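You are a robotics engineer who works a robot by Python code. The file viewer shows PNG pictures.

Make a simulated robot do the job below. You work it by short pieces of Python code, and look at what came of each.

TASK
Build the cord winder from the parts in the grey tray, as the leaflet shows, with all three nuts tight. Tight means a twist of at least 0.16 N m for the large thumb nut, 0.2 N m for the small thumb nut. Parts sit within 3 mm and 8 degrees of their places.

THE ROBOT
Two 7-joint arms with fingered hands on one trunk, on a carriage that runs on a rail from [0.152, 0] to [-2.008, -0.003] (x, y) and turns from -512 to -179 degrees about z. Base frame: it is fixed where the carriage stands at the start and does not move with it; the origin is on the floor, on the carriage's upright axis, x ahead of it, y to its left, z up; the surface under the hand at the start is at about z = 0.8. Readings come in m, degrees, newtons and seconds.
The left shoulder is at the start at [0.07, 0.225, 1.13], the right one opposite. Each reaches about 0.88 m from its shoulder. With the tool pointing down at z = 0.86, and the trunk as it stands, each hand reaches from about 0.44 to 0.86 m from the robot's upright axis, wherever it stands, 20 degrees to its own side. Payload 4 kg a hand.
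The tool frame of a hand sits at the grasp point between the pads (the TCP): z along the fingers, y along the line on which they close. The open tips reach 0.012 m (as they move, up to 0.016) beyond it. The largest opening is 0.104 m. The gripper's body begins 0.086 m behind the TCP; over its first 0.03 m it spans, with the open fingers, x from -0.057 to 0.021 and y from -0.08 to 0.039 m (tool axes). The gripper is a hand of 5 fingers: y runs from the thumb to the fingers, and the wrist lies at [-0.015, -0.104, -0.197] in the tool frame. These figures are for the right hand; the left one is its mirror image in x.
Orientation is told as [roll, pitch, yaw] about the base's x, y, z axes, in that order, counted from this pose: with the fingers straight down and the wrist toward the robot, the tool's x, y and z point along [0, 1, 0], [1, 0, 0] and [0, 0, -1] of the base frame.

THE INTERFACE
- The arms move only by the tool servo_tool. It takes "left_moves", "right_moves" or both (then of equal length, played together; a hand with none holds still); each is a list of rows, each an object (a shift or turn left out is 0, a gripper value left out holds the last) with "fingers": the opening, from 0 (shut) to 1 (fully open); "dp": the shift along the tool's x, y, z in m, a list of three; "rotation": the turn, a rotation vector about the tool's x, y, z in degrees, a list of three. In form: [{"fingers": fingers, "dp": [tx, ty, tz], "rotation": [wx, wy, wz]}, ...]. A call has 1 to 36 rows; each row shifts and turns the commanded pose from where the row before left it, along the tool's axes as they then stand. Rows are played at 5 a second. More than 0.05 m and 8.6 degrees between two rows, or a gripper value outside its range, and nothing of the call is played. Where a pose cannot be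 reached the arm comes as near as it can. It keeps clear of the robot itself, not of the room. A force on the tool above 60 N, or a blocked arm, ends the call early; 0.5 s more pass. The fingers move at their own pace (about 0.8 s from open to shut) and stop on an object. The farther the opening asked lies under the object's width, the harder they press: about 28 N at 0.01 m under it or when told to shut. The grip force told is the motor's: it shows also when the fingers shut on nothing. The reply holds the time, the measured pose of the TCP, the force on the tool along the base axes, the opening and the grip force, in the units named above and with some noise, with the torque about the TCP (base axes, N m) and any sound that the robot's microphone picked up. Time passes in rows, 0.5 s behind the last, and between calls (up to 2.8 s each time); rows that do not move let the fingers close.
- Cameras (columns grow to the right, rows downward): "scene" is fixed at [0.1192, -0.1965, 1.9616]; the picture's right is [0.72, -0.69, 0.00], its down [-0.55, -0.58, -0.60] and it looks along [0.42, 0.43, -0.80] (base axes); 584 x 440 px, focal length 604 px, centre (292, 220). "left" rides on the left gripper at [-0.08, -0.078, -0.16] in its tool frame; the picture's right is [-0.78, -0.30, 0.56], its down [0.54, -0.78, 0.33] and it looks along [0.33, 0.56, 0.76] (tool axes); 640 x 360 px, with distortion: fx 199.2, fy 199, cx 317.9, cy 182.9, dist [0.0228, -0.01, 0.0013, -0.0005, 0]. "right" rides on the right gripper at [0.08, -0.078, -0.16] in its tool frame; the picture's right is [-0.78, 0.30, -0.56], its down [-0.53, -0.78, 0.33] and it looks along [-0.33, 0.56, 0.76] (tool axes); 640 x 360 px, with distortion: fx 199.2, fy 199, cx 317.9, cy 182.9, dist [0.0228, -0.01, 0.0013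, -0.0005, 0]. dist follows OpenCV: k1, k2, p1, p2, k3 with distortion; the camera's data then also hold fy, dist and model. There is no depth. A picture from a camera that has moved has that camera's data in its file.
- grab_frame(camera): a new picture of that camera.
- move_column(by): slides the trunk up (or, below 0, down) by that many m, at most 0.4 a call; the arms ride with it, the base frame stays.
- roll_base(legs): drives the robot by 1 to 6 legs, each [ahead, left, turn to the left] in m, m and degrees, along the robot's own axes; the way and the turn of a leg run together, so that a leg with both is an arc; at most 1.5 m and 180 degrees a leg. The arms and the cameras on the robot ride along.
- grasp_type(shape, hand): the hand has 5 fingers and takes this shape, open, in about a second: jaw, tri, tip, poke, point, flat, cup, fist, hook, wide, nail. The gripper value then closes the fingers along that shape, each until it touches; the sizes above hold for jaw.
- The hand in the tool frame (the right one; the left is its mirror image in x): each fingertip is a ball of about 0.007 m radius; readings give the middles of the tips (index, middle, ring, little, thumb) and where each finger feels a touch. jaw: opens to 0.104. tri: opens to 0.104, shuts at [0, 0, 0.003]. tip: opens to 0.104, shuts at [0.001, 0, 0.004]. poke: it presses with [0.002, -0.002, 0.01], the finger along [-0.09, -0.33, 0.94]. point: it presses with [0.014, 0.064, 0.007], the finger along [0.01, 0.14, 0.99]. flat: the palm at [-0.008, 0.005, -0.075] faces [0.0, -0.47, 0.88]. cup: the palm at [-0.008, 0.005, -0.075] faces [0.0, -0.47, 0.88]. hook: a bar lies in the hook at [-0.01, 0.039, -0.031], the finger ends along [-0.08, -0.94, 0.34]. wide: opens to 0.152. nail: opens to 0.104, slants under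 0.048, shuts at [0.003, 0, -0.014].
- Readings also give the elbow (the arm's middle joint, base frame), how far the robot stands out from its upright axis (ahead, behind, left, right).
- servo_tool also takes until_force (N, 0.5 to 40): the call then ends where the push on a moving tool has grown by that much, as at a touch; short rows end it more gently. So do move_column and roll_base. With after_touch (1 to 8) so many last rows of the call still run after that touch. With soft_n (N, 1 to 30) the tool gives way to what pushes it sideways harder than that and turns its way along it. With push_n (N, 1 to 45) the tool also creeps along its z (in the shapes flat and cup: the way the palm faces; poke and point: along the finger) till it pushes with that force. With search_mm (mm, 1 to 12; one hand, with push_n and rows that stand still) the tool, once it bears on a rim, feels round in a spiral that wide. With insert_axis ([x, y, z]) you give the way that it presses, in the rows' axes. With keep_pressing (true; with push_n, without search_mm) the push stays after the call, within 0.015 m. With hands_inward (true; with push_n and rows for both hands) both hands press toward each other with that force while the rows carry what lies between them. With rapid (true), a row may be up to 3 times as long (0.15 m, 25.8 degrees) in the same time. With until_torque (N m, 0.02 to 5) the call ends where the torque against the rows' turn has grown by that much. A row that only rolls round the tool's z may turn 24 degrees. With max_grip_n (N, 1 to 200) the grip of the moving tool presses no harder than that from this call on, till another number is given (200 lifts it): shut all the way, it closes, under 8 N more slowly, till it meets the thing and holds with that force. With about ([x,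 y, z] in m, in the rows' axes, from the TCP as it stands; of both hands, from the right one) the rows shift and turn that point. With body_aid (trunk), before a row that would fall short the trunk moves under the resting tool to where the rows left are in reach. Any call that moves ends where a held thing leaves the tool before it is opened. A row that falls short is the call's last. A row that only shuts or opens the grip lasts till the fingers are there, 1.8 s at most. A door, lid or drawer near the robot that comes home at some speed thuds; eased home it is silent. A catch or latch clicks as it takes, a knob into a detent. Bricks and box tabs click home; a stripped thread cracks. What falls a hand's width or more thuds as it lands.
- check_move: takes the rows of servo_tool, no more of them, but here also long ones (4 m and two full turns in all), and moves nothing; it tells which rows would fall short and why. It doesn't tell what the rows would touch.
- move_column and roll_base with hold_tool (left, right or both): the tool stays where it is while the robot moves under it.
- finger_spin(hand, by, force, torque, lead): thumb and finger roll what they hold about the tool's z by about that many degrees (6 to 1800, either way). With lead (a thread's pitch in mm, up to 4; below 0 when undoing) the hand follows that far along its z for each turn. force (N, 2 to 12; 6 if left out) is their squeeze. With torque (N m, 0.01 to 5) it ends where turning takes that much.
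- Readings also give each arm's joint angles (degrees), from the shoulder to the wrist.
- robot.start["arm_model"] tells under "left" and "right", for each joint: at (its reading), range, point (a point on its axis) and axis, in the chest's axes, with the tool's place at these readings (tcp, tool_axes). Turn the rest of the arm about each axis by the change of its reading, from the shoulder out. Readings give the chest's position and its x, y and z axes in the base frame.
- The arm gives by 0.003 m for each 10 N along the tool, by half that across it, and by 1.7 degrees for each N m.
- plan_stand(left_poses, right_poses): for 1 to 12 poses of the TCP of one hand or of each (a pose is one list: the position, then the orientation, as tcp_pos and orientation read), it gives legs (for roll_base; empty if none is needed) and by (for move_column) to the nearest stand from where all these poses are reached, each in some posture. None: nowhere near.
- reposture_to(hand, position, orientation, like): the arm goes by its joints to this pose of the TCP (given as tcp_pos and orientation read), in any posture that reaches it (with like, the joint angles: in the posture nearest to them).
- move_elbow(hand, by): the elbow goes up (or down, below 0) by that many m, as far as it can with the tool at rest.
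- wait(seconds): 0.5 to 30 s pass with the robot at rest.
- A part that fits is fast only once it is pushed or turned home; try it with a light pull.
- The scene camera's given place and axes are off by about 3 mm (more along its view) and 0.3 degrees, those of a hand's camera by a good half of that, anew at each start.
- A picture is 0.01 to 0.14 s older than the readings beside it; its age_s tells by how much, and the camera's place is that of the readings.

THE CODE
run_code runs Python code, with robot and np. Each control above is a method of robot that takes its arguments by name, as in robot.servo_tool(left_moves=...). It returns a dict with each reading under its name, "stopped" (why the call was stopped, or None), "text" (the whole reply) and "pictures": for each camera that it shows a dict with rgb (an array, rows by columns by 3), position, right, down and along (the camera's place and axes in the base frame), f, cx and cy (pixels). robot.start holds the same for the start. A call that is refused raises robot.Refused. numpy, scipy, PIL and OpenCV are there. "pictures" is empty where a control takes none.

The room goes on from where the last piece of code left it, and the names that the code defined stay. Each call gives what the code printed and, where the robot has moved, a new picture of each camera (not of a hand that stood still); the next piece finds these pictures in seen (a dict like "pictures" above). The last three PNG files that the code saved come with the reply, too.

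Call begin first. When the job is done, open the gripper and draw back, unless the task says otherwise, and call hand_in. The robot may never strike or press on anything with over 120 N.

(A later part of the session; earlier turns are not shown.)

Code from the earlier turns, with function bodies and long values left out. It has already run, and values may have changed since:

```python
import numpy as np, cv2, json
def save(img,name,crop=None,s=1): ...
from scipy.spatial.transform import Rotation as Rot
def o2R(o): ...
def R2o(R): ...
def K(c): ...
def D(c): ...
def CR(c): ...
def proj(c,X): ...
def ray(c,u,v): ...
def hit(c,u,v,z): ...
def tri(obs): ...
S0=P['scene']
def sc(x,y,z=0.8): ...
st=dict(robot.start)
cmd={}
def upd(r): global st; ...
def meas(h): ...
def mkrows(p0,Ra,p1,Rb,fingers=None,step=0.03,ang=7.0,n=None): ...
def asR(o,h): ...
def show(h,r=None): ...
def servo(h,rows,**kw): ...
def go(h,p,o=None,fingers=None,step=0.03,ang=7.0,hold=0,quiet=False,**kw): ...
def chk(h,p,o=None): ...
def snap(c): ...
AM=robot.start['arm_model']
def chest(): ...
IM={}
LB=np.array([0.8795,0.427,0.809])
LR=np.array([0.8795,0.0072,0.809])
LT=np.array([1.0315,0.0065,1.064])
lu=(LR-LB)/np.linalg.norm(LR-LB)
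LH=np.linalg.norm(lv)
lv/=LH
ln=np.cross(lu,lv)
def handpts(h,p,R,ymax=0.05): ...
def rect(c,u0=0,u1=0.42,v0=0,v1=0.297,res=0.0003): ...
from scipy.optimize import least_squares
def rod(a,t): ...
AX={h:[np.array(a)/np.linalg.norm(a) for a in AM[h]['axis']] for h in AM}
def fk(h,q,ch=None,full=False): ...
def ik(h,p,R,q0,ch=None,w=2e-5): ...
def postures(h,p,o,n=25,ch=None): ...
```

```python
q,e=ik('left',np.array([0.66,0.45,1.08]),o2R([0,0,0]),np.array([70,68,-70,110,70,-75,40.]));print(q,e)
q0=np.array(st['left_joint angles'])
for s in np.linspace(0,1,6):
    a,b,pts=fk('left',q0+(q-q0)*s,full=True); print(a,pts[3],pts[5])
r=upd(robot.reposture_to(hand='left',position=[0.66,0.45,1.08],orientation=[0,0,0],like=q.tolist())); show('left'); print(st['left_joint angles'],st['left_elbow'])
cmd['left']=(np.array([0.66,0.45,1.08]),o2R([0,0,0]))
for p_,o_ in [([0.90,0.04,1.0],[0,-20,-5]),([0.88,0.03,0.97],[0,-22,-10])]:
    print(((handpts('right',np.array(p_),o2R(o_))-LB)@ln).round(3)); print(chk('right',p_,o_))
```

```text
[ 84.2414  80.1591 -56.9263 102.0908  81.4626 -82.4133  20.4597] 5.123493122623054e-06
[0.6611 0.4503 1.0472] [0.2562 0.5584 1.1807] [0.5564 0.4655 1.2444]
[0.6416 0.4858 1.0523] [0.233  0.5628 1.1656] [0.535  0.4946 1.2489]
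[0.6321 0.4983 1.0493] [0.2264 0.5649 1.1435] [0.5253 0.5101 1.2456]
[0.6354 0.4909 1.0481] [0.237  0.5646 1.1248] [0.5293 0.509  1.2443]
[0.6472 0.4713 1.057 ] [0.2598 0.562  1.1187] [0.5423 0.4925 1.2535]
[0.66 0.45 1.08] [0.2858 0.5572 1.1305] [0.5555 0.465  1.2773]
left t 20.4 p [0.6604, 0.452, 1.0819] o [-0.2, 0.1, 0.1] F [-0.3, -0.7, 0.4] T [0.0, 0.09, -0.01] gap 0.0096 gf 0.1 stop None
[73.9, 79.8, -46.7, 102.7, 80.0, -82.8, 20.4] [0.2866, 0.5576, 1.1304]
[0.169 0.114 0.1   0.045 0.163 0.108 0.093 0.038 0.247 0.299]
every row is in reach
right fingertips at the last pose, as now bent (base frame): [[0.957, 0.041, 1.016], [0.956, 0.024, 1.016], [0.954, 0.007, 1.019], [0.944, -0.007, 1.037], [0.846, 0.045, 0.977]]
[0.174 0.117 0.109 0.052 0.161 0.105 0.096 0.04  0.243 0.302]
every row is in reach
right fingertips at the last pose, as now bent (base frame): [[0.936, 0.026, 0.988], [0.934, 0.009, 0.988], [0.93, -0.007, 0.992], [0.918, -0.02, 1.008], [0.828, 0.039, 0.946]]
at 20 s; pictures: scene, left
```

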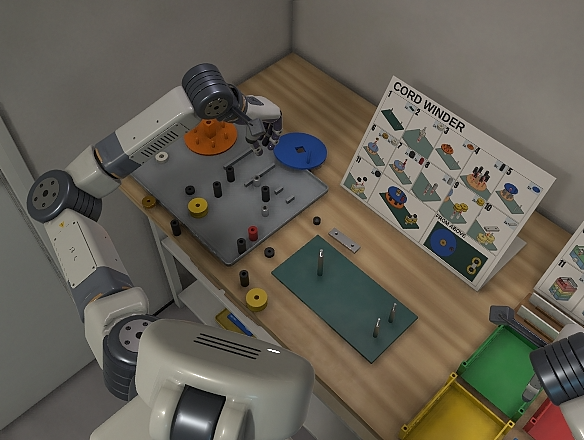

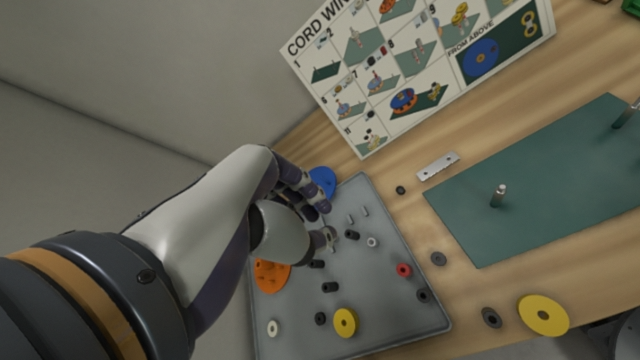

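```python
print(chk('left',[0.90,0.21,1.0],[0,-12,22]))
r=go('left',[0.82,0.25,1.05],[0,-12,22],hold=0)
r=go('left',[0.905,0.22,1.0],[0,-12,22],hold=2); IM['l3']=snap('left')
r=go('left',[0.905,0.13,1.0],[0,-12,22],hold=2); IM['l4']=snap('left')
r=go('left',[0.85,0.13,0.92],[0,-12,22],hold=2); IM['l5']=snap('left')
save(rect(IM['l3'],0.16,0.42,0.08,0.28,res=0.00022),'a.png'); save(rect(IM['l4'],0.16,0.42,0.08,0.28,res=0.00022),'b.png'); save(rect(IM['l5'],0.2,0.42,0,0.19,res=0.00022),'c.png')
print(st['left_joint angles'],st['left_elbow'])
```

```text
every row is in reach
left fingertips at the last pose, as now bent (base frame): [[0.914, 0.209, 0.998], [0.908, 0.225, 0.998], [0.902, 0.24, 1.003], [0.895, 0.254, 1.015], [0.889, 0.206, 0.994]]
left t 22.6 p [0.8206, 0.2502, 1.0467] o [0.0, -12.1, 22.0] F [-0.1, 0.0, -0.6] T [0.02, -0.02, -0.01] gap 0.0096 gf 0.1 stop None
left t 24.2 p [0.9044, 0.2209, 1.0014] o [0.1, -12.0, 22.0] F [-1.7, -0.1, 0.6] T [0.0, 0.01, 0.03] gap 0.0096 gf 0.1 stop None
left t 25.5 p [0.9066, 0.1303, 1.0001] o [0.0, -12.1, 22.0] F [0.2, -0.2, 0.8] T [-0.03, 0.0, -0.03] gap 0.0096 gf 0.1 stop None
left t 27.6 p [0.8502, 0.1297, 0.9203] o [0.1, -12.0, 21.8] F [-0.1, -0.4, 0.1] T [0.03, 0.02, -0.01] gap 0.0096 gf 0.0 stop None
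[71.9, 22.8, -69.5, 82.9, 24.0, -87.6, 73.7] [0.5166, 0.3397, 1.0385]
at 28 s; pictures: scene, left, a.png, b.png, c.png
```

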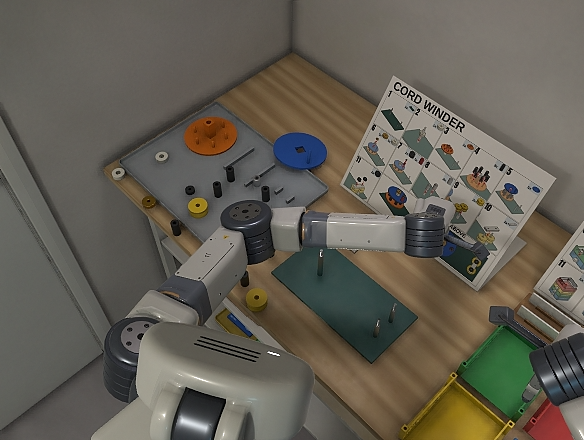

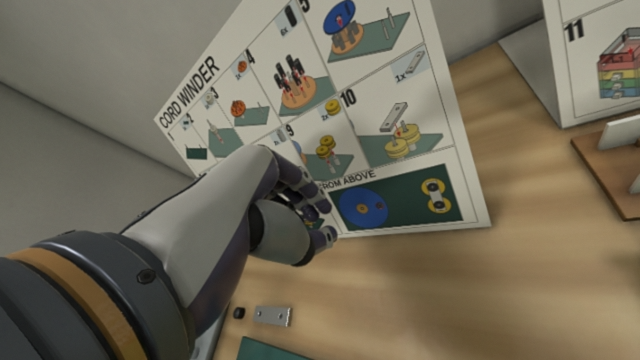

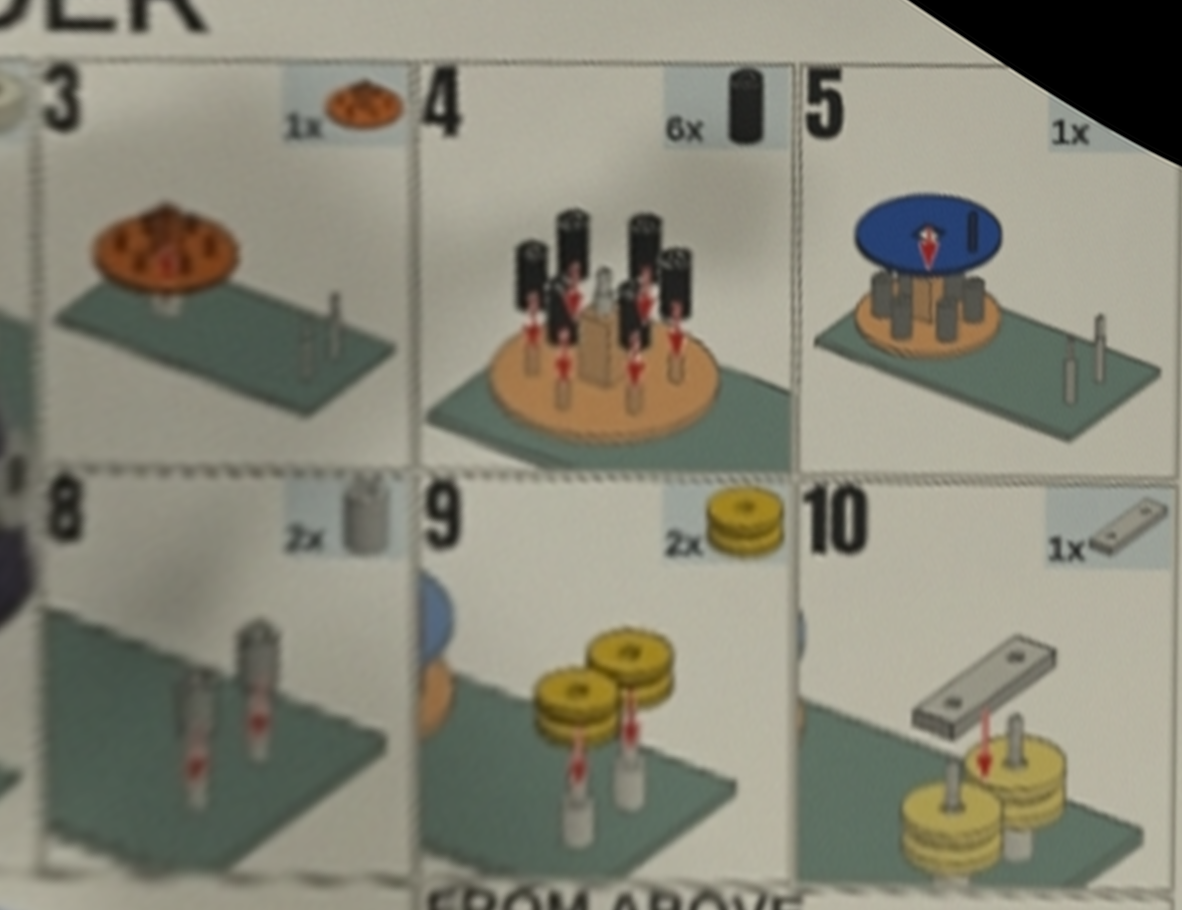

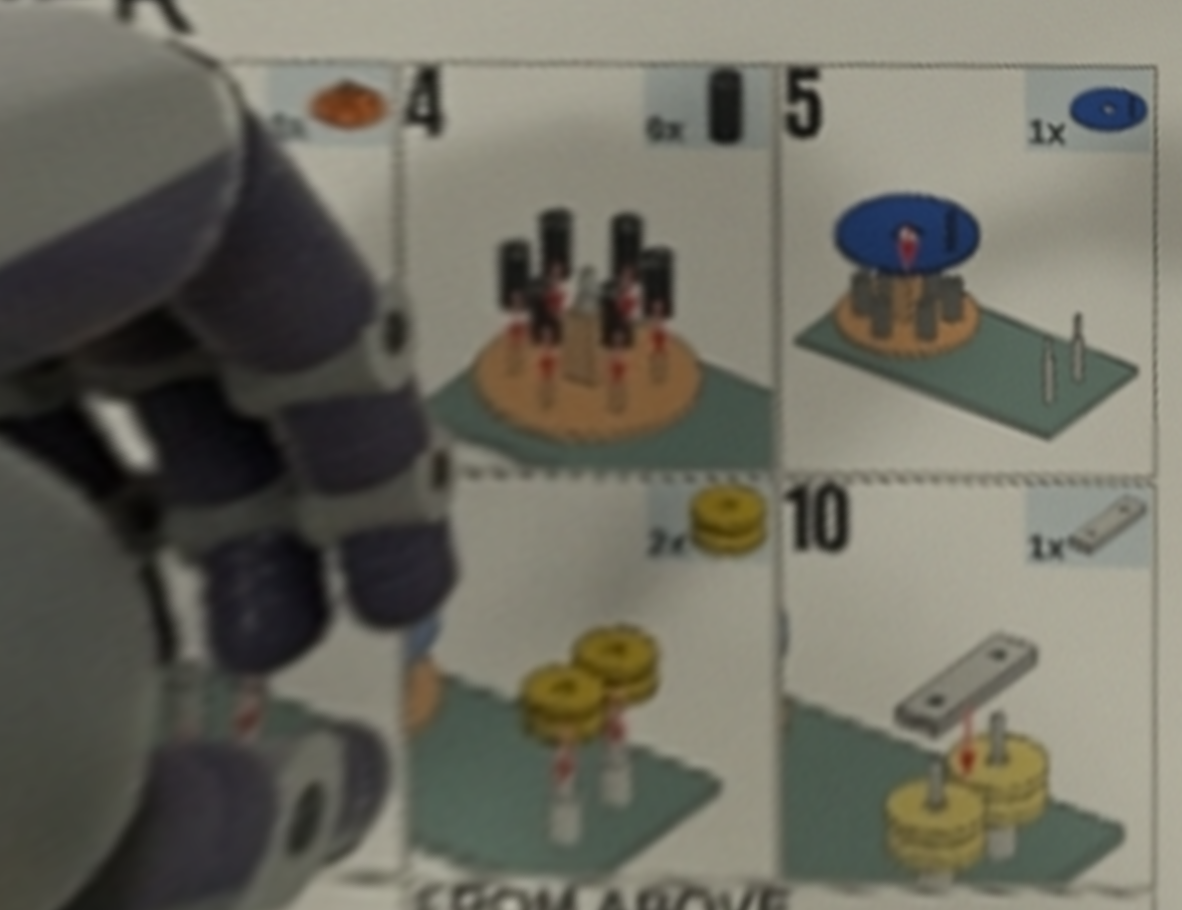

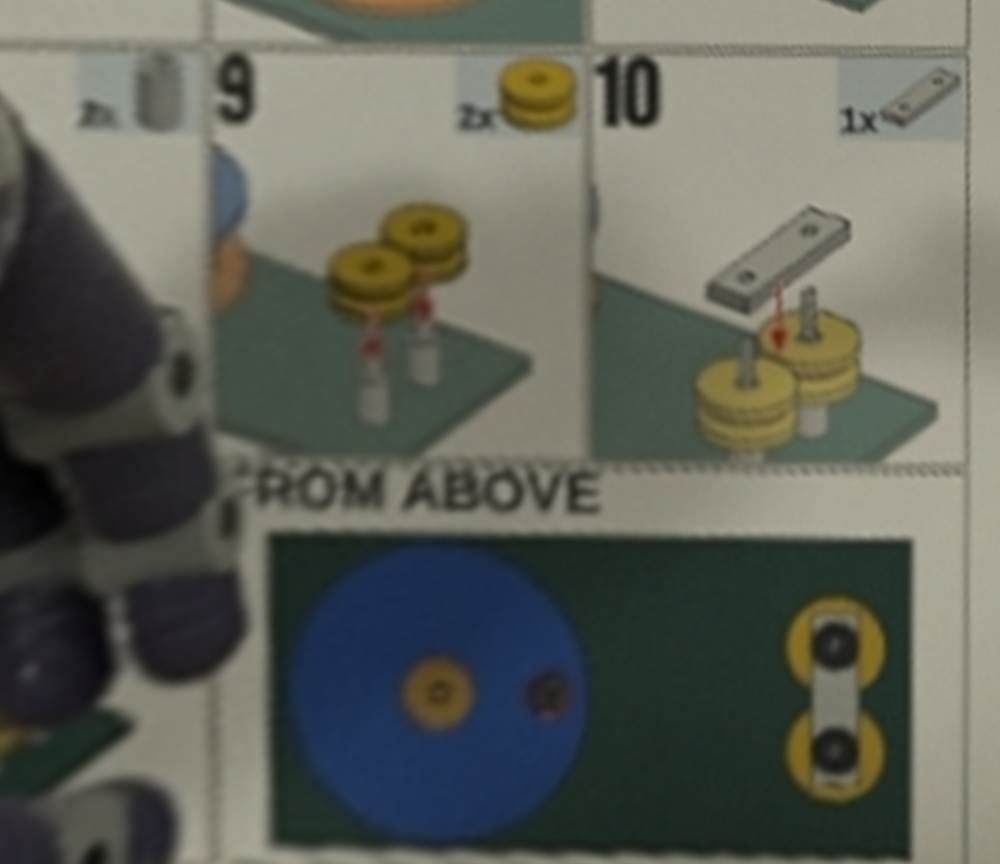

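```python
r=go('left',[0.76,0.15,0.98],[0,0,0])
r=upd(robot.grasp_type(shape='tip',hand='left')); print(r['text'])
IM['S1']=snap('scene')
print('corner',hit(S0,293,52,0.81),hit(IM['S1'],104,170,0.81),hit(IM['S1'],372,440-12,0.81))
SV=[]
def view(p,o,h='left',**kw):
    go(h,p,o,hold=3,**kw); c=snap(h); c['tcp']=meas(h); c['cmd']=cmd[h]; c['h']=h; SV.append(c); return c
c=view([0.70,0.17,0.96],[0,0,0]); save(c,'a.png',s=2)
c=view([0.68,0.33,0.96],[0,0,0]); save(c,'b.png',s=2)
c=view([0.64,0.47,0.95],[0,0,0]); save(c,'c.png',s=2)
```

```text
left t 29.0 p [0.761, 0.1494, 0.9804] o [-0.1, -0.1, 0.2] F [0.0, 0.5, -0.5] T [-0.01, 0.0, -0.07] gap 0.0096 gf 0.1 stop None
time_s: 29.9
left_tcp_pos: [0.7607, 0.1495, 0.9808]
left_orientation: [-0.1, -0.1, 0.3]
left_ft_force: [0.3, 1.2, -0.3]
left_ft_torque: [0.01, 0.0, -0.01]
left_finger_gap: 0.0904
left_finger_force: 0.0
left_shape: tip
left_fingertips: [[-0.0002, 0.0584, 0.0021], [0.0091, -0.0027, -0.0459], [0.0247, -0.0078, -0.0494], [0.0359, -0.0094, -0.0569], [-0.0004, -0.0584, 0.0013]]
left_joint angles: [74.1, 36.4, -60.9, 101.0, 49.1, -90.1, 53.7]
left_elbow: [0.4886, 0.4137, 1.0659]
right_tcp_pos: [0.6604, -0.1996, 1.0796]
right_orientation: [0.0, 0.0, 0.0]
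right_ft_force: [-0.2, -0.5, -0.2]
right_ft_torque: [-0.04, 0.04, 0.01]
right_finger_gap: 0.1036
right_finger_force: 0.1
right_shape: jaw
right_fingertips: [[0.0055, 0.0577, 0.0025], [-0.0106, 0.0583, 0.0035], [-0.0279, 0.0592, -0.0001], [-0.0432, 0.0567, -0.019], [0.0001, -0.0585, 0.0028]]
right_joint angles: [106.3, 54.6, -82.5, 118.1, -104.8, 87.3, -117.0]
right_elbow: [0.4145, -0.4914, 1.1958]
trunk travel left (down, up): [-0.625, 0.315]
robot x, y, heading: [0.1407, -0.0003, 0.2]
stands out: [0.686, 2.368, 0.491, 0.558]
chest position: [0.1393, -0.0005, 1.132]
chest axes: [[1.0, -0.0001, 0.0], [0.0001, 1.0, 0.0], [0.0, 0.0, 1.0]]
corner [1.1597 0.8844 0.81  ] [0.4839 0.8746 0.81  ] [ 0.487  -0.0318  0.81  ]
left t 31.4 p [0.7015, 0.1703, 0.9605] o [-0.1, -0.1, 0.3] F [-1.3, -0.5, -0.4] T [-0.01, -0.01, 0.02] gap 0.0966 gf 0.1 stop None
left t 33.9 p [0.6792, 0.3299, 0.9599] o [-0.1, -0.1, 0.2] F [0.1, -0.4, -0.5] T [-0.02, 0.06, 0.0] gap 0.0966 gf 0.0 stop None
left t 36.1 p [0.6393, 0.4708, 0.9518] o [-0.2, -0.1, 0.2] F [0.1, 0.1, 0.7] T [-0.01, -0.04, 0.02] gap 0.0966 gf 0.1 stop None
at 36 s; pictures: scene, left, a.png, b.png, c.png
```

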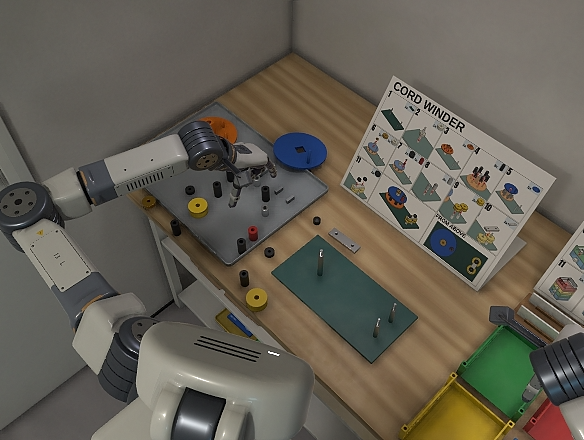

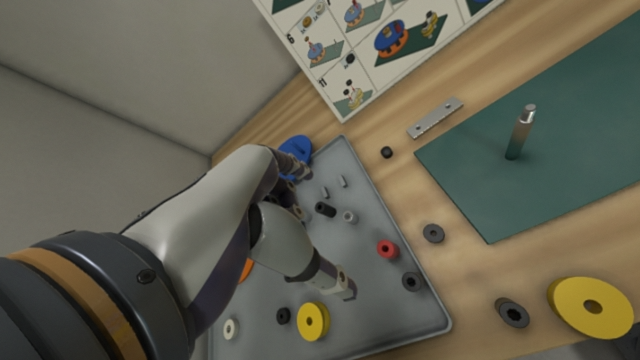

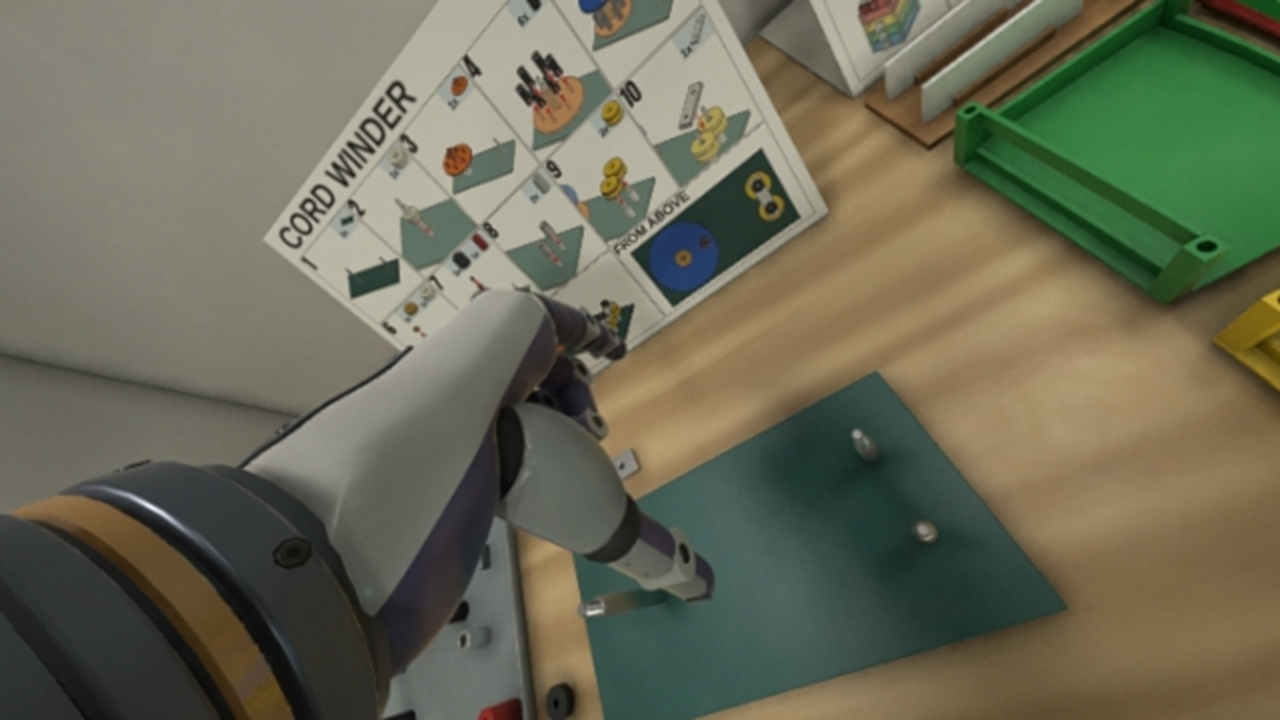

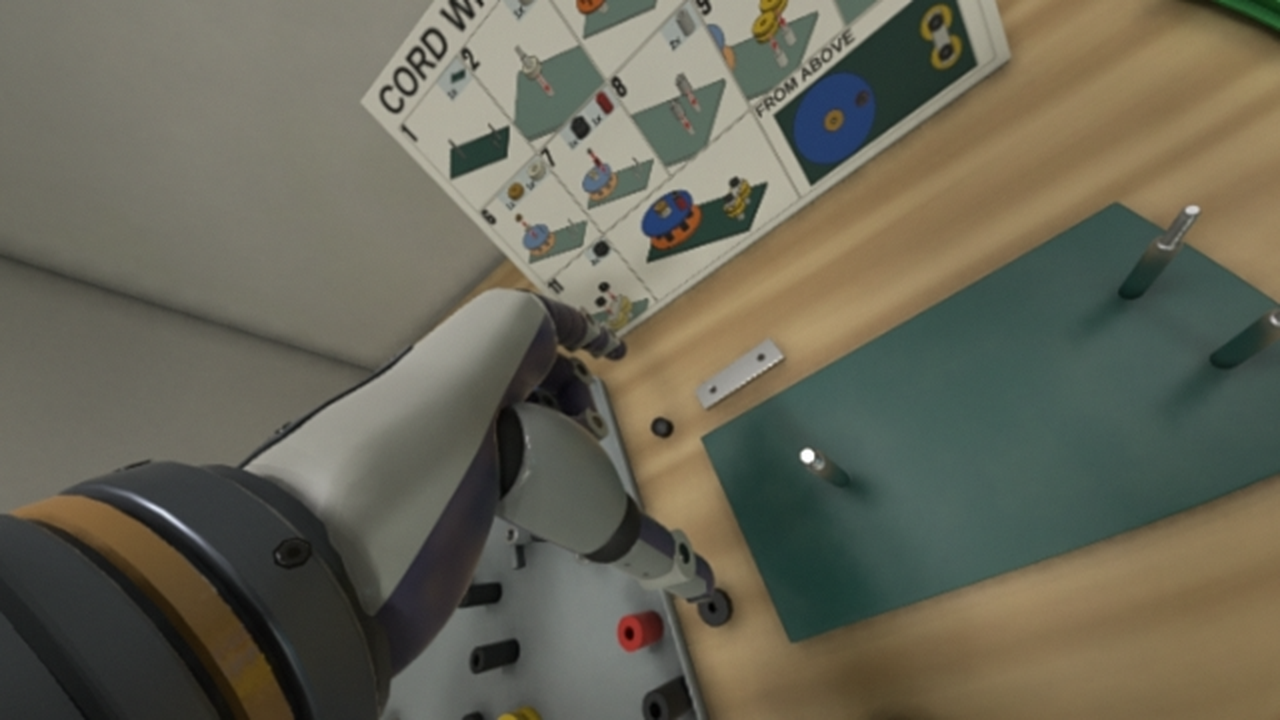

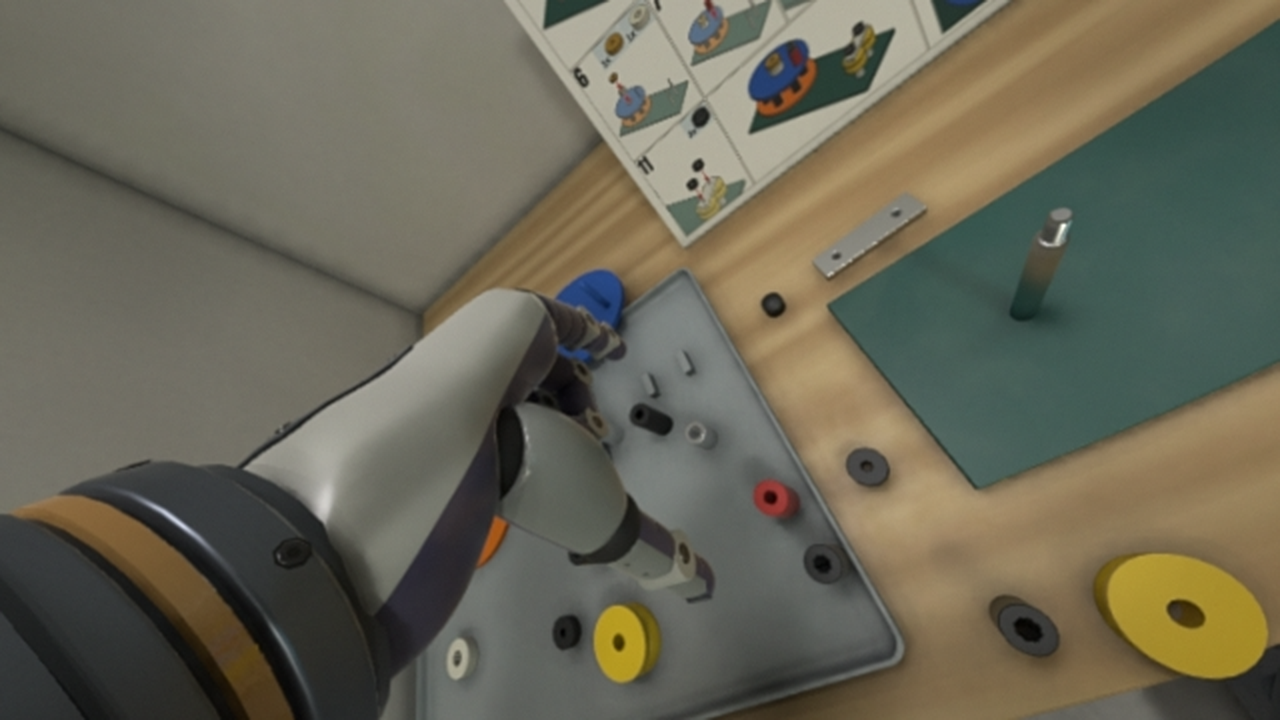

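```python
c=view([0.58,0.60,0.95],[0,0,0]); save(c,'a.png',s=2)
c=view([0.70,0.62,0.96],[0,0,10]); save(c,'b.png',s=2)
print(chk('left',[0.80,0.66,0.98],[0,0,30]))
c=view([0.77,0.66,0.98],[0,0,35]); save(c,'c.png',s=2)
print(st['left_joint angles'],st['left_elbow'])
```

```text
left t 39.9 p [0.5796, 0.6025, 0.9512] o [-0.1, -0.1, 0.2] F [-0.7, 0.2, 0.6] T [0.02, 0.02, -0.01] gap 0.0966 gf 0.1 stop None
left t 42.3 p [0.6997, 0.6219, 0.9624] o [-0.1, 0.0, 9.9] F [0.3, 0.2, -0.8] T [0.02, -0.01, -0.05] gap 0.0966 gf 0.1 stop None
every row is in reach
left fingertips at the last pose, as now bent (base frame): [[0.85, 0.69, 0.978], [0.792, 0.666, 1.027], [0.781, 0.679, 1.035], [0.775, 0.688, 1.041], [0.748, 0.631, 0.978]]
left t 44.7 p [0.7714, 0.6604, 0.9805] o [0.2, -0.1, 35.2] F [-0.2, 0.5, 0.8] T [0.03, -0.01, -0.02] gap 0.0966 gf 0.0 stop None
[74.7, 62.0, -50.8, 53.3, 55.0, -71.0, 21.4] [0.3794, 0.515, 1.0981]
at 45 s; pictures: scene, left, a.png, b.png, c.png
```

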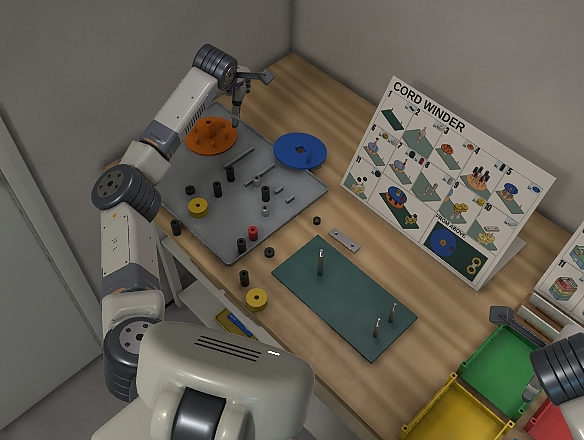

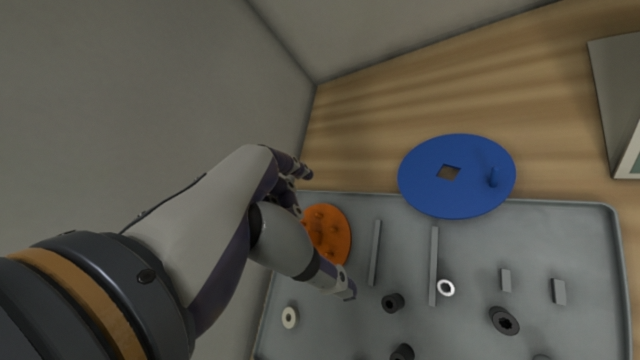

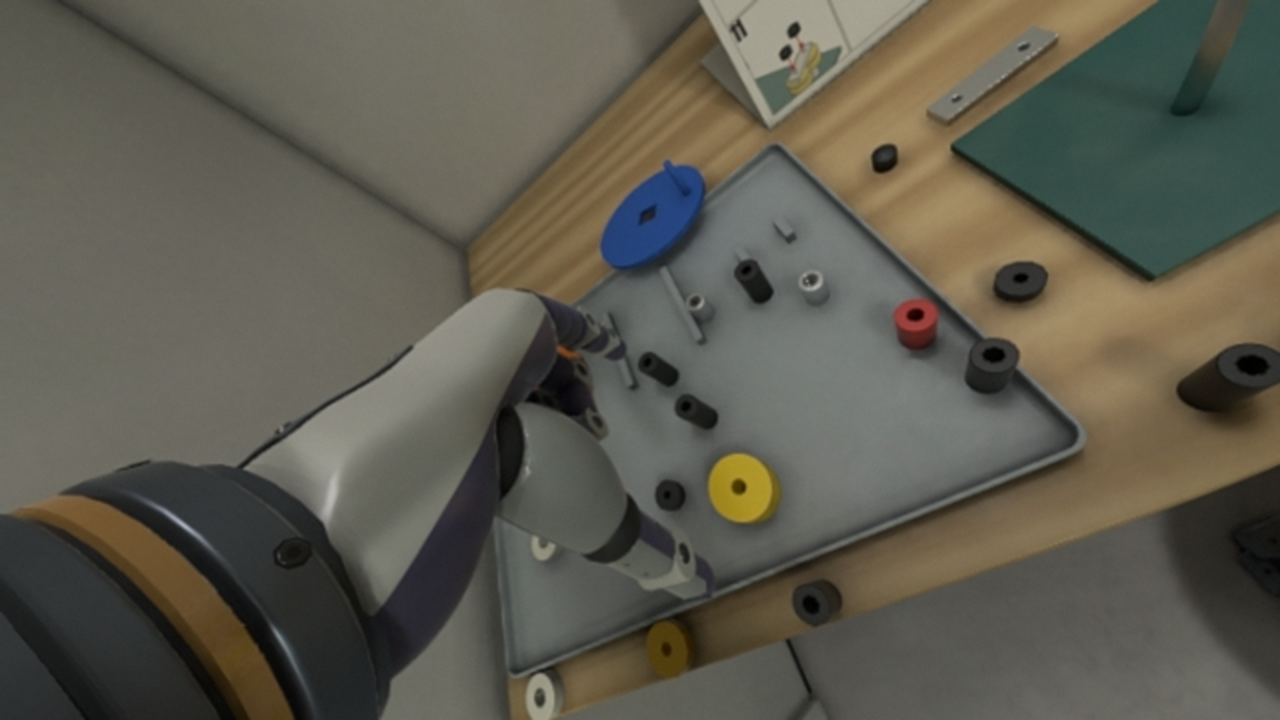

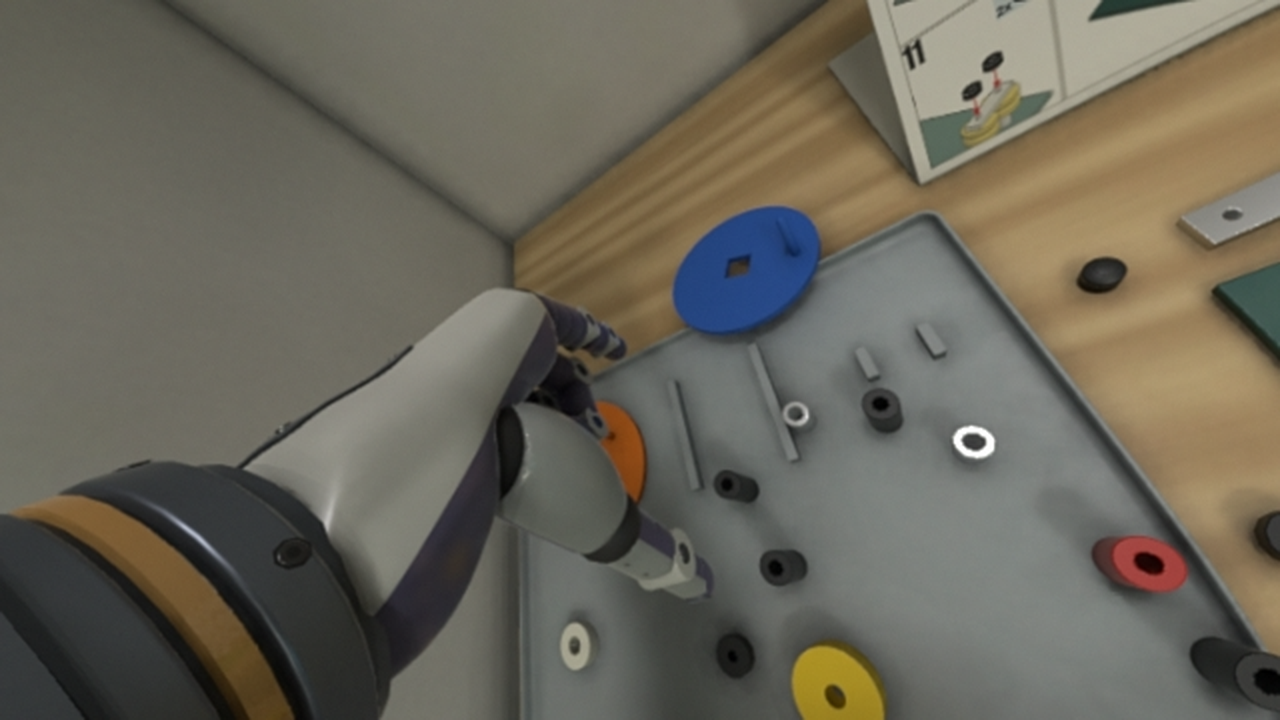

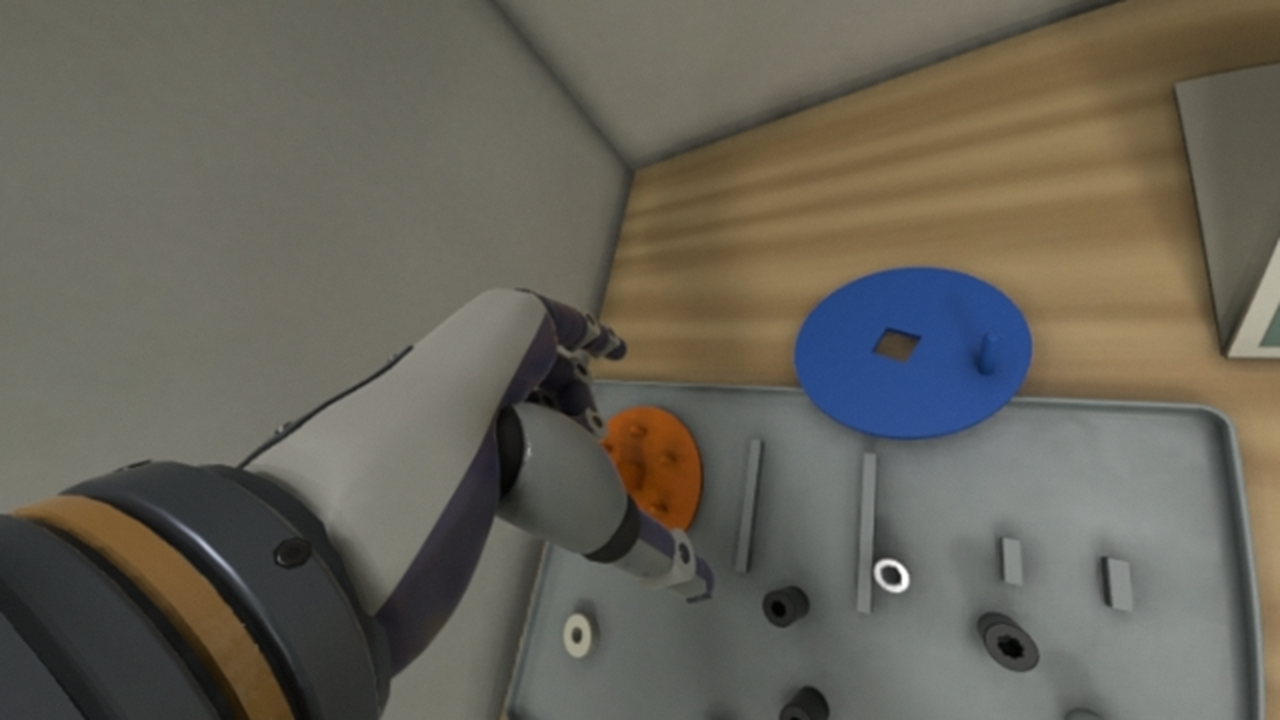

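```python
c=view([0.70,0.77,0.97],[0,0,40]); save(c,'a.png',s=2)
print(st['left_joint angles'],st['left_elbow'])
c=view([0.53,0.76,0.95],[0,0,50]); save(c,'b.png',s=2)
print(st['left_joint angles'],st['left_elbow'])
c=view([0.52,0.50,0.95],[0,0,20]); save(c,'c.png',s=2)
print(st['left_joint angles'],st['left_elbow'])
```

```text
left t 48.5 p [0.7007, 0.7713, 0.9711] o [0.0, 0.0, 39.9] F [-0.1, -0.4, 0.1] T [-0.01, -0.04, 0.04] gap 0.0966 gf 0.0 stop None
[74.1, 67.0, -46.7, 40.0, 58.6, -66.4, 8.0] [0.3539, 0.5313, 1.1055]
left t 51.1 p [0.5322, 0.76, 0.95] o [0.2, -0.2, 50.1] F [-0.8, 0.9, 0.0] T [0.02, 0.0, 0.05] gap 0.0966 gf 0.1 stop None
[55.1, 104.1, -62.7, 82.0, 77.1, -53.2, 37.8] [0.1651, 0.5627, 1.174]
left t 54.4 p [0.5214, 0.5014, 0.9529] o [0.1, -0.1, 20.3] F [0.0, -0.2, 0.5] T [0.0, 0.03, 0.0] gap 0.0966 gf 0.1 stop None
[57.7, 114.8, -64.1, 127.5, 71.2, -50.7, 47.2] [0.1076, 0.5406, 1.2089]
at 55 s; pictures: scene, left, a.png, b.png, c.png
```

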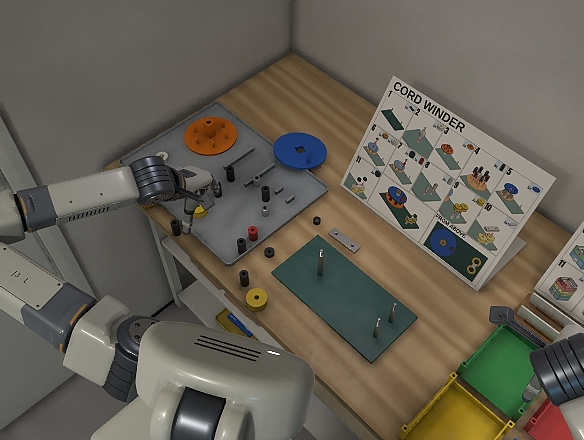

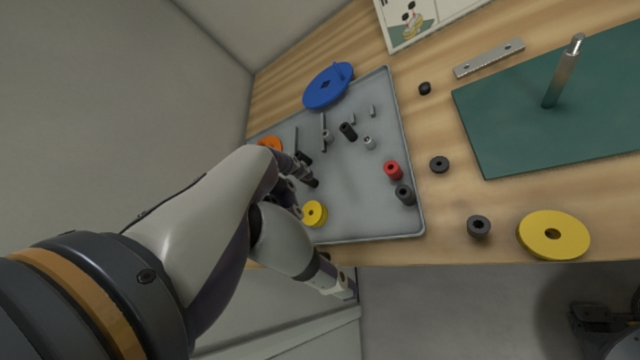

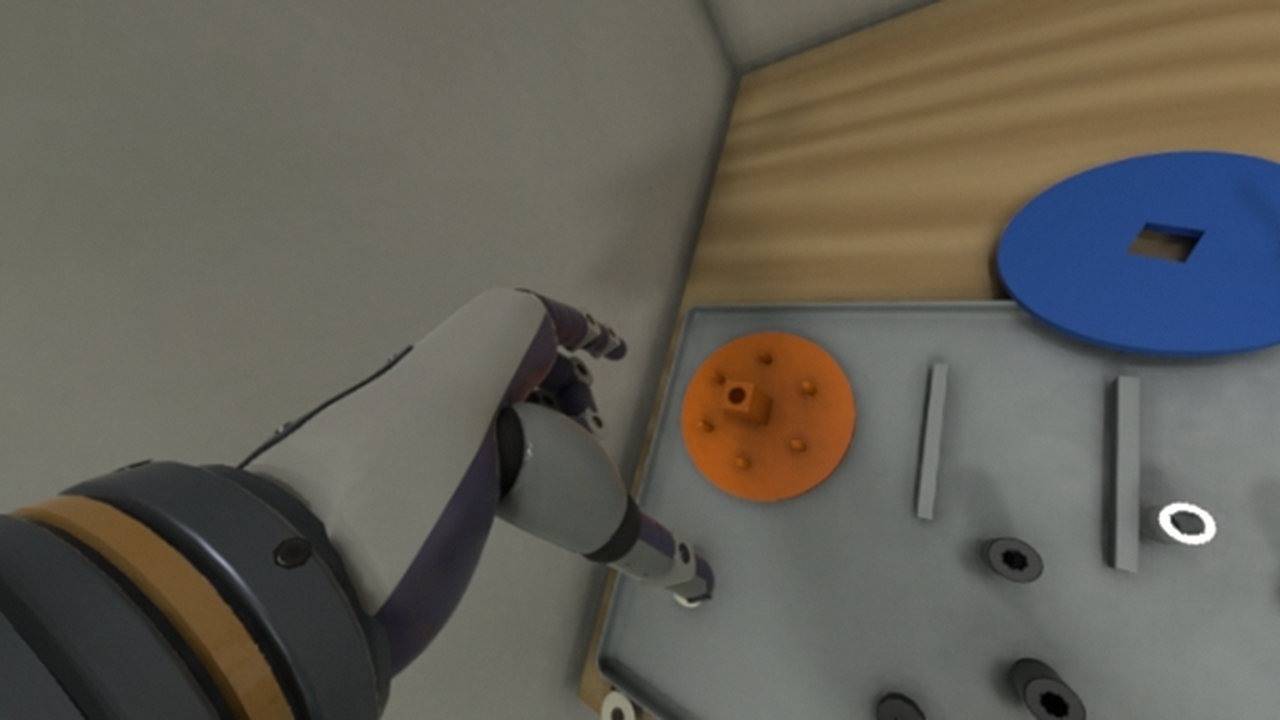

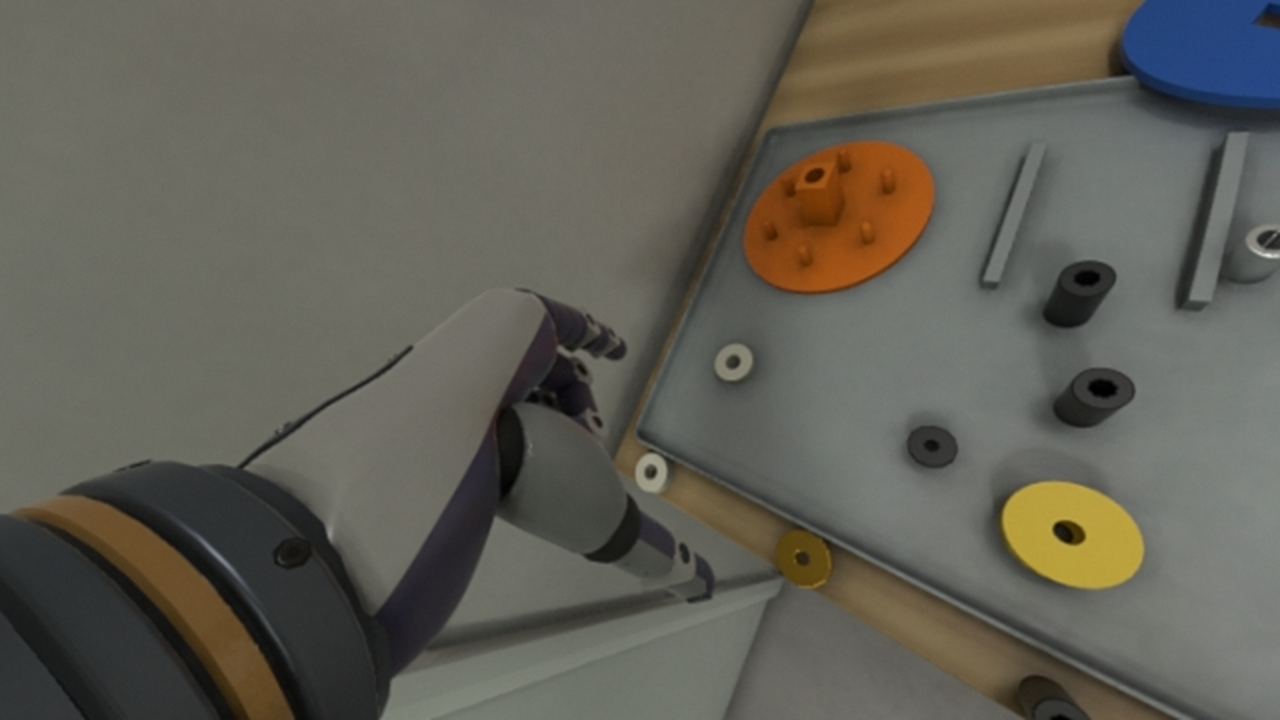

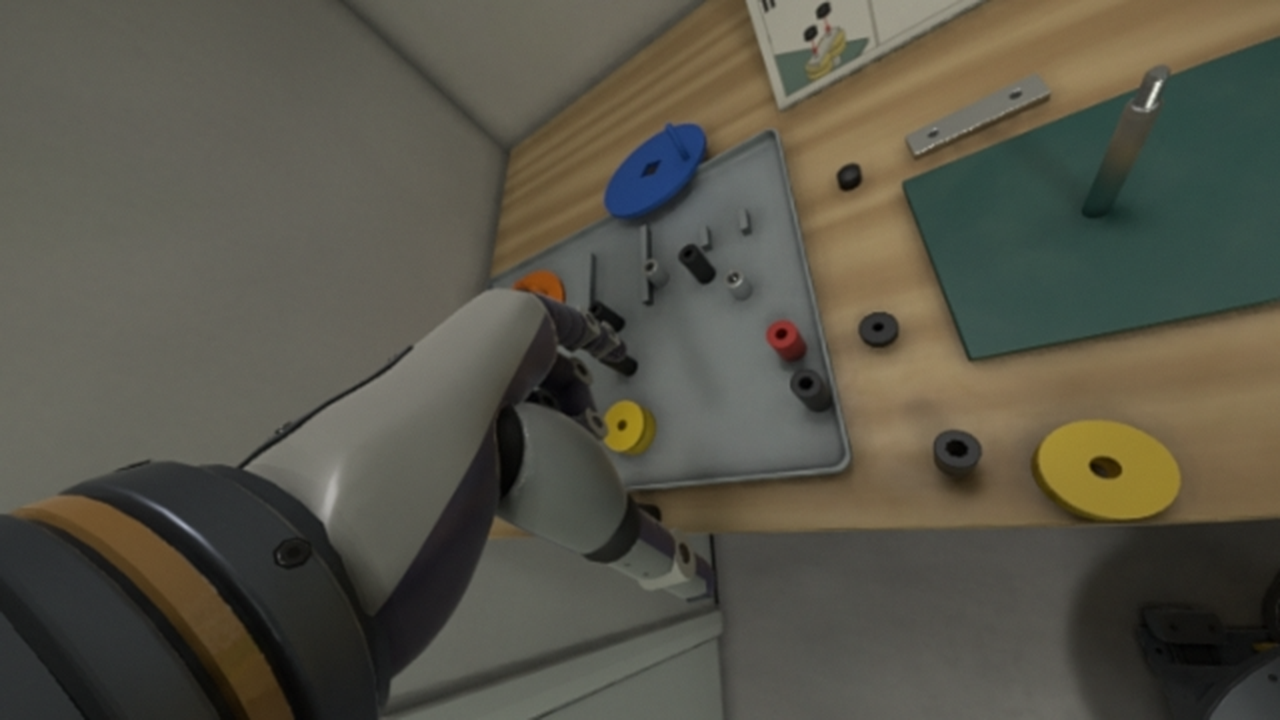

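```python
OB={0:dict(D=(877,372),C=(1067,607),pA=(924,531),pB=(857,434),br2=(622,465),sp2=(463,639),LBR=(828,212),LTL=(263,239),nut2=(556,702)),
1:dict(B=(701,438),A=(791,641),D=(1116,202),post=(807,456),pB=(1192,211),br1=(712,390),br2=(761,357),nut2=(713,608),red=(630,633),LTL=(361,101),LBR=(1011,60)),
2:dict(B=(828,305),A=(978,488),post=(1061,215),br1=(836,256),br2=(897,213),nut2=(867,466),red=(770,498),s5=(822,564),s6=(1027,629),ro2=(1185,613),ro1=(618,642),nut1=(563,632),w1=(457,659),s3=(638,414),sp2=(696,432),LBL=(685,246)),
3:dict(B=(951,146),A=(1153,275),br1=(957,98),br2=(1024,46),nut2=(1021,278),red=(915,315),s5=(993,355),s6=(1252,365),ro1=(738,487),nut1=(668,494),s3=(747,270),sp2=(811,280),sp1=(695,302),s1=(647,361),s2=(686,405),s4=(812,604),brass=(666,650),w2=(540,697),LBL=(769,126)),
4:dict(B=(1212,290),br1=(1232,214),red=(1149,564),s5=(1268,682),ro1=(835,696),nut1=(734,656),s3=(880,404),sp2=(973,441),sp1=(795,413),s1=(725,484),s2=(775,568),w1=(574,646),LBL=(921,183)),
5:dict(s3=(1011,648),sp1=(891,576),s1=(778,609),w1=(575,636)),
6:dict(sp1=(1187,523),s1=(1015,560),s2=(1054,705),hub=(736,396),w2=(617,715)),
7:dict(hub=(815,176),w1=(733,362),w2=(650,472),brass=(802,558),nut1=(932,445),ro1=(1068,532),s1=(1087,278),s2=(1103,387),sp1=(1271,240)),
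8:dict(B=(902,182),A=(969,358),br1=(933,133),br2=(1016,94),nut2=(878,327),red=(781,334),s5=(806,390),s6=(956,448),ro2=(1105,467),ro1=(621,425),s3=(688,254),sp2=(733,279),sp1=(652,267),post=(1159,72),LBL=(782,109))}
obs=[(i,n,(x+.5)/2-.5,(y+.5)/2-.5) for i,d in OB.items() for n,(x,y) in d.items()]
names=[n for n in sorted({o[1] for o in obs}) if sum(o[1]==n for o in obs)>=2]
obs=[o for o in obs if o[1] in names]
X0=np.array([tri([(SV[i],u,v) for i,m,u,v in obs if m==n])[0] for n in names])
def adj(c,m,e=np.zeros(6)):
    R=CR(c); d=dict(c); Rn=Rot.from_rotvec(e[3:]).as_matrix()@R@Rot.from_rotvec(m[3:6]).as_matrix()
    d['position']=c['position']+R@m[:3]+e[:3]; d['right'],d['down'],d['along']=Rn.T
    if len(m)>6: d['cx']=c['cx']+m[6]; d['cy']=c['cy']+m[7]
    return d
NV=len(SV)
def res(x):
    m=x[:8]; E=x[8:8+6*NV].reshape(-1,6); X=x[8+6*NV:].reshape(-1,3)
    out=[]
    for i in range(NV):
        c=adj(SV[i],m,E[i]); oo=[o for o in obs if o[0]==i]
        out.append(((proj(c,[X[names.index(o[1])] for o in oo])-np.array([o[2:] for o in oo]))/0.35).ravel())
    return np.r_[np.concatenate(out),m[:3]/0.002,m[3:6]/np.radians(0.2),m[6:]/0.5,(E[:,:3]/0.0004).ravel(),(E[:,3:]/np.radians(0.08)).ravel()]
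s=least_squares(res,np.r_[np.zeros(8+6*NV),X0.ravel()],x_scale='jac',loss='soft_l1')
ML=s.x[:8]; print('mount',ML[:3]*1000,np.degrees(ML[3:6]),ML[6:]); E=s.x[8:8+6*NV].reshape(-1,6); print(np.c_[E[:,:3]*1000,np.degrees(E[:,3:])].round(2))
PT=dict(zip(names,s.x[8+6*NV:].reshape(-1,3)))
for n,x0 in zip(names,X0): print(n,PT[n],x0)
print('rms px',np.sqrt(np.mean((s.fun[:2*len(obs)]*0.35)**2)))
print(np.linalg.norm(PT['A']-PT['B']),np.linalg.norm(PT['D']-PT['B']),np.linalg.norm(PT['br1']-PT['br2']))
C=np.linalg.inv(s.jac.T@s.jac); print(np.sqrt(np.diag(C))[:8])
```

```text
mount [-0.8523  0.2383  0.4846] [-0.0771 -0.2169 -0.0032] [ 0.0024 -0.1408]
[[-0.23  0.06  0.06  0.04  0.02  0.06]
 [ 0.67 -0.06  0.19 -0.01 -0.08 -0.05]
 [-0.09 -0.19 -0.05 -0.01  0.    0.01]
 [ 0.2   0.01 -0.04  0.03 -0.01 -0.01]
 [-0.34 -0.01  0.17 -0.02  0.05 -0.05]
 [ 0.03 -0.01 -0.25 -0.04 -0.03  0.01]
 [ 0.31  0.25 -0.26  0.07 -0.04  0.03]
 [-0.13 -0.3   0.4  -0.06 -0.01 -0.04]
 [-0.13  0.23 -0.17  0.06  0.07  0.07]]
A [0.5798 0.3552 0.8115] [0.579  0.3529 0.8132]
B [0.7284 0.356  0.81  ] [0.7272 0.3536 0.8114]
D [0.7285 0.0564 0.8115] [0.7272 0.054  0.8116]
LBL [0.8794 0.4255 0.8076] [0.8807 0.4224 0.8069]
LBR [0.8715 0.0079 0.8089] [0.8717 0.0043 0.8077]
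LTL [1.0239 0.4234 1.0699] [1.0289 0.424  1.0677]
br1 [0.761  0.3285 0.8123] [0.7602 0.326  0.8131]
br2 [0.7645 0.2787 0.8108] [0.7639 0.2758 0.8111]
brass [0.4991 0.7087 0.8171] [0.4993 0.7087 0.8126]
hub [0.7515 0.7811 0.8612] [0.752  0.7788 0.8619]
nut1 [0.5937 0.6656 0.8206] [0.5943 0.6642 0.819 ]
nut2 [0.612  0.3967 0.8167] [0.6118 0.3942 0.8167]
pB [0.6784 0.0907 0.8852] [0.6777 0.0884 0.8846]
post [0.6533 0.2764 0.907 ] [0.6518 0.2749 0.909 ]
red [0.6149 0.4559 0.8393] [0.6147 0.4537 0.839 ]
ro1 [0.5728 0.607  0.8294] [0.5734 0.6054 0.8282]
ro2 [0.5089 0.3241 0.8256] [0.5089 0.3229 0.8298]
s1 [0.6938 0.6291 0.8482] [0.6944 0.6273 0.8477]
s2 [0.6388 0.6129 0.8479] [0.6393 0.6109 0.8472]
s3 [0.7138 0.5211 0.8477] [0.7142 0.519  0.8471]
s5 [0.571  0.4448 0.8465] [0.5704 0.4427 0.8445]
s6 [0.5213 0.3787 0.8434] [0.521  0.3767 0.8446]
sp1 [0.7301 0.5713 0.8325] [0.7313 0.5688 0.8307]
sp2 [0.6824 0.488  0.8321] [0.6831 0.4855 0.8309]
w1 [0.6098 0.8052 0.8197] [0.6107 0.8045 0.8182]
w2 [0.4985 0.841  0.8128] [0.4989 0.84   0.811 ]
rms px 0.34853893068770586
0.14862601721613178 0.2996182225001376 0.049934934087986375
[0.0015 0.0012 0.0017 0.0023 0.0025 0.0017 0.4212 0.4203]
at 55 s; pictures: none, as the robot has not moved
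```

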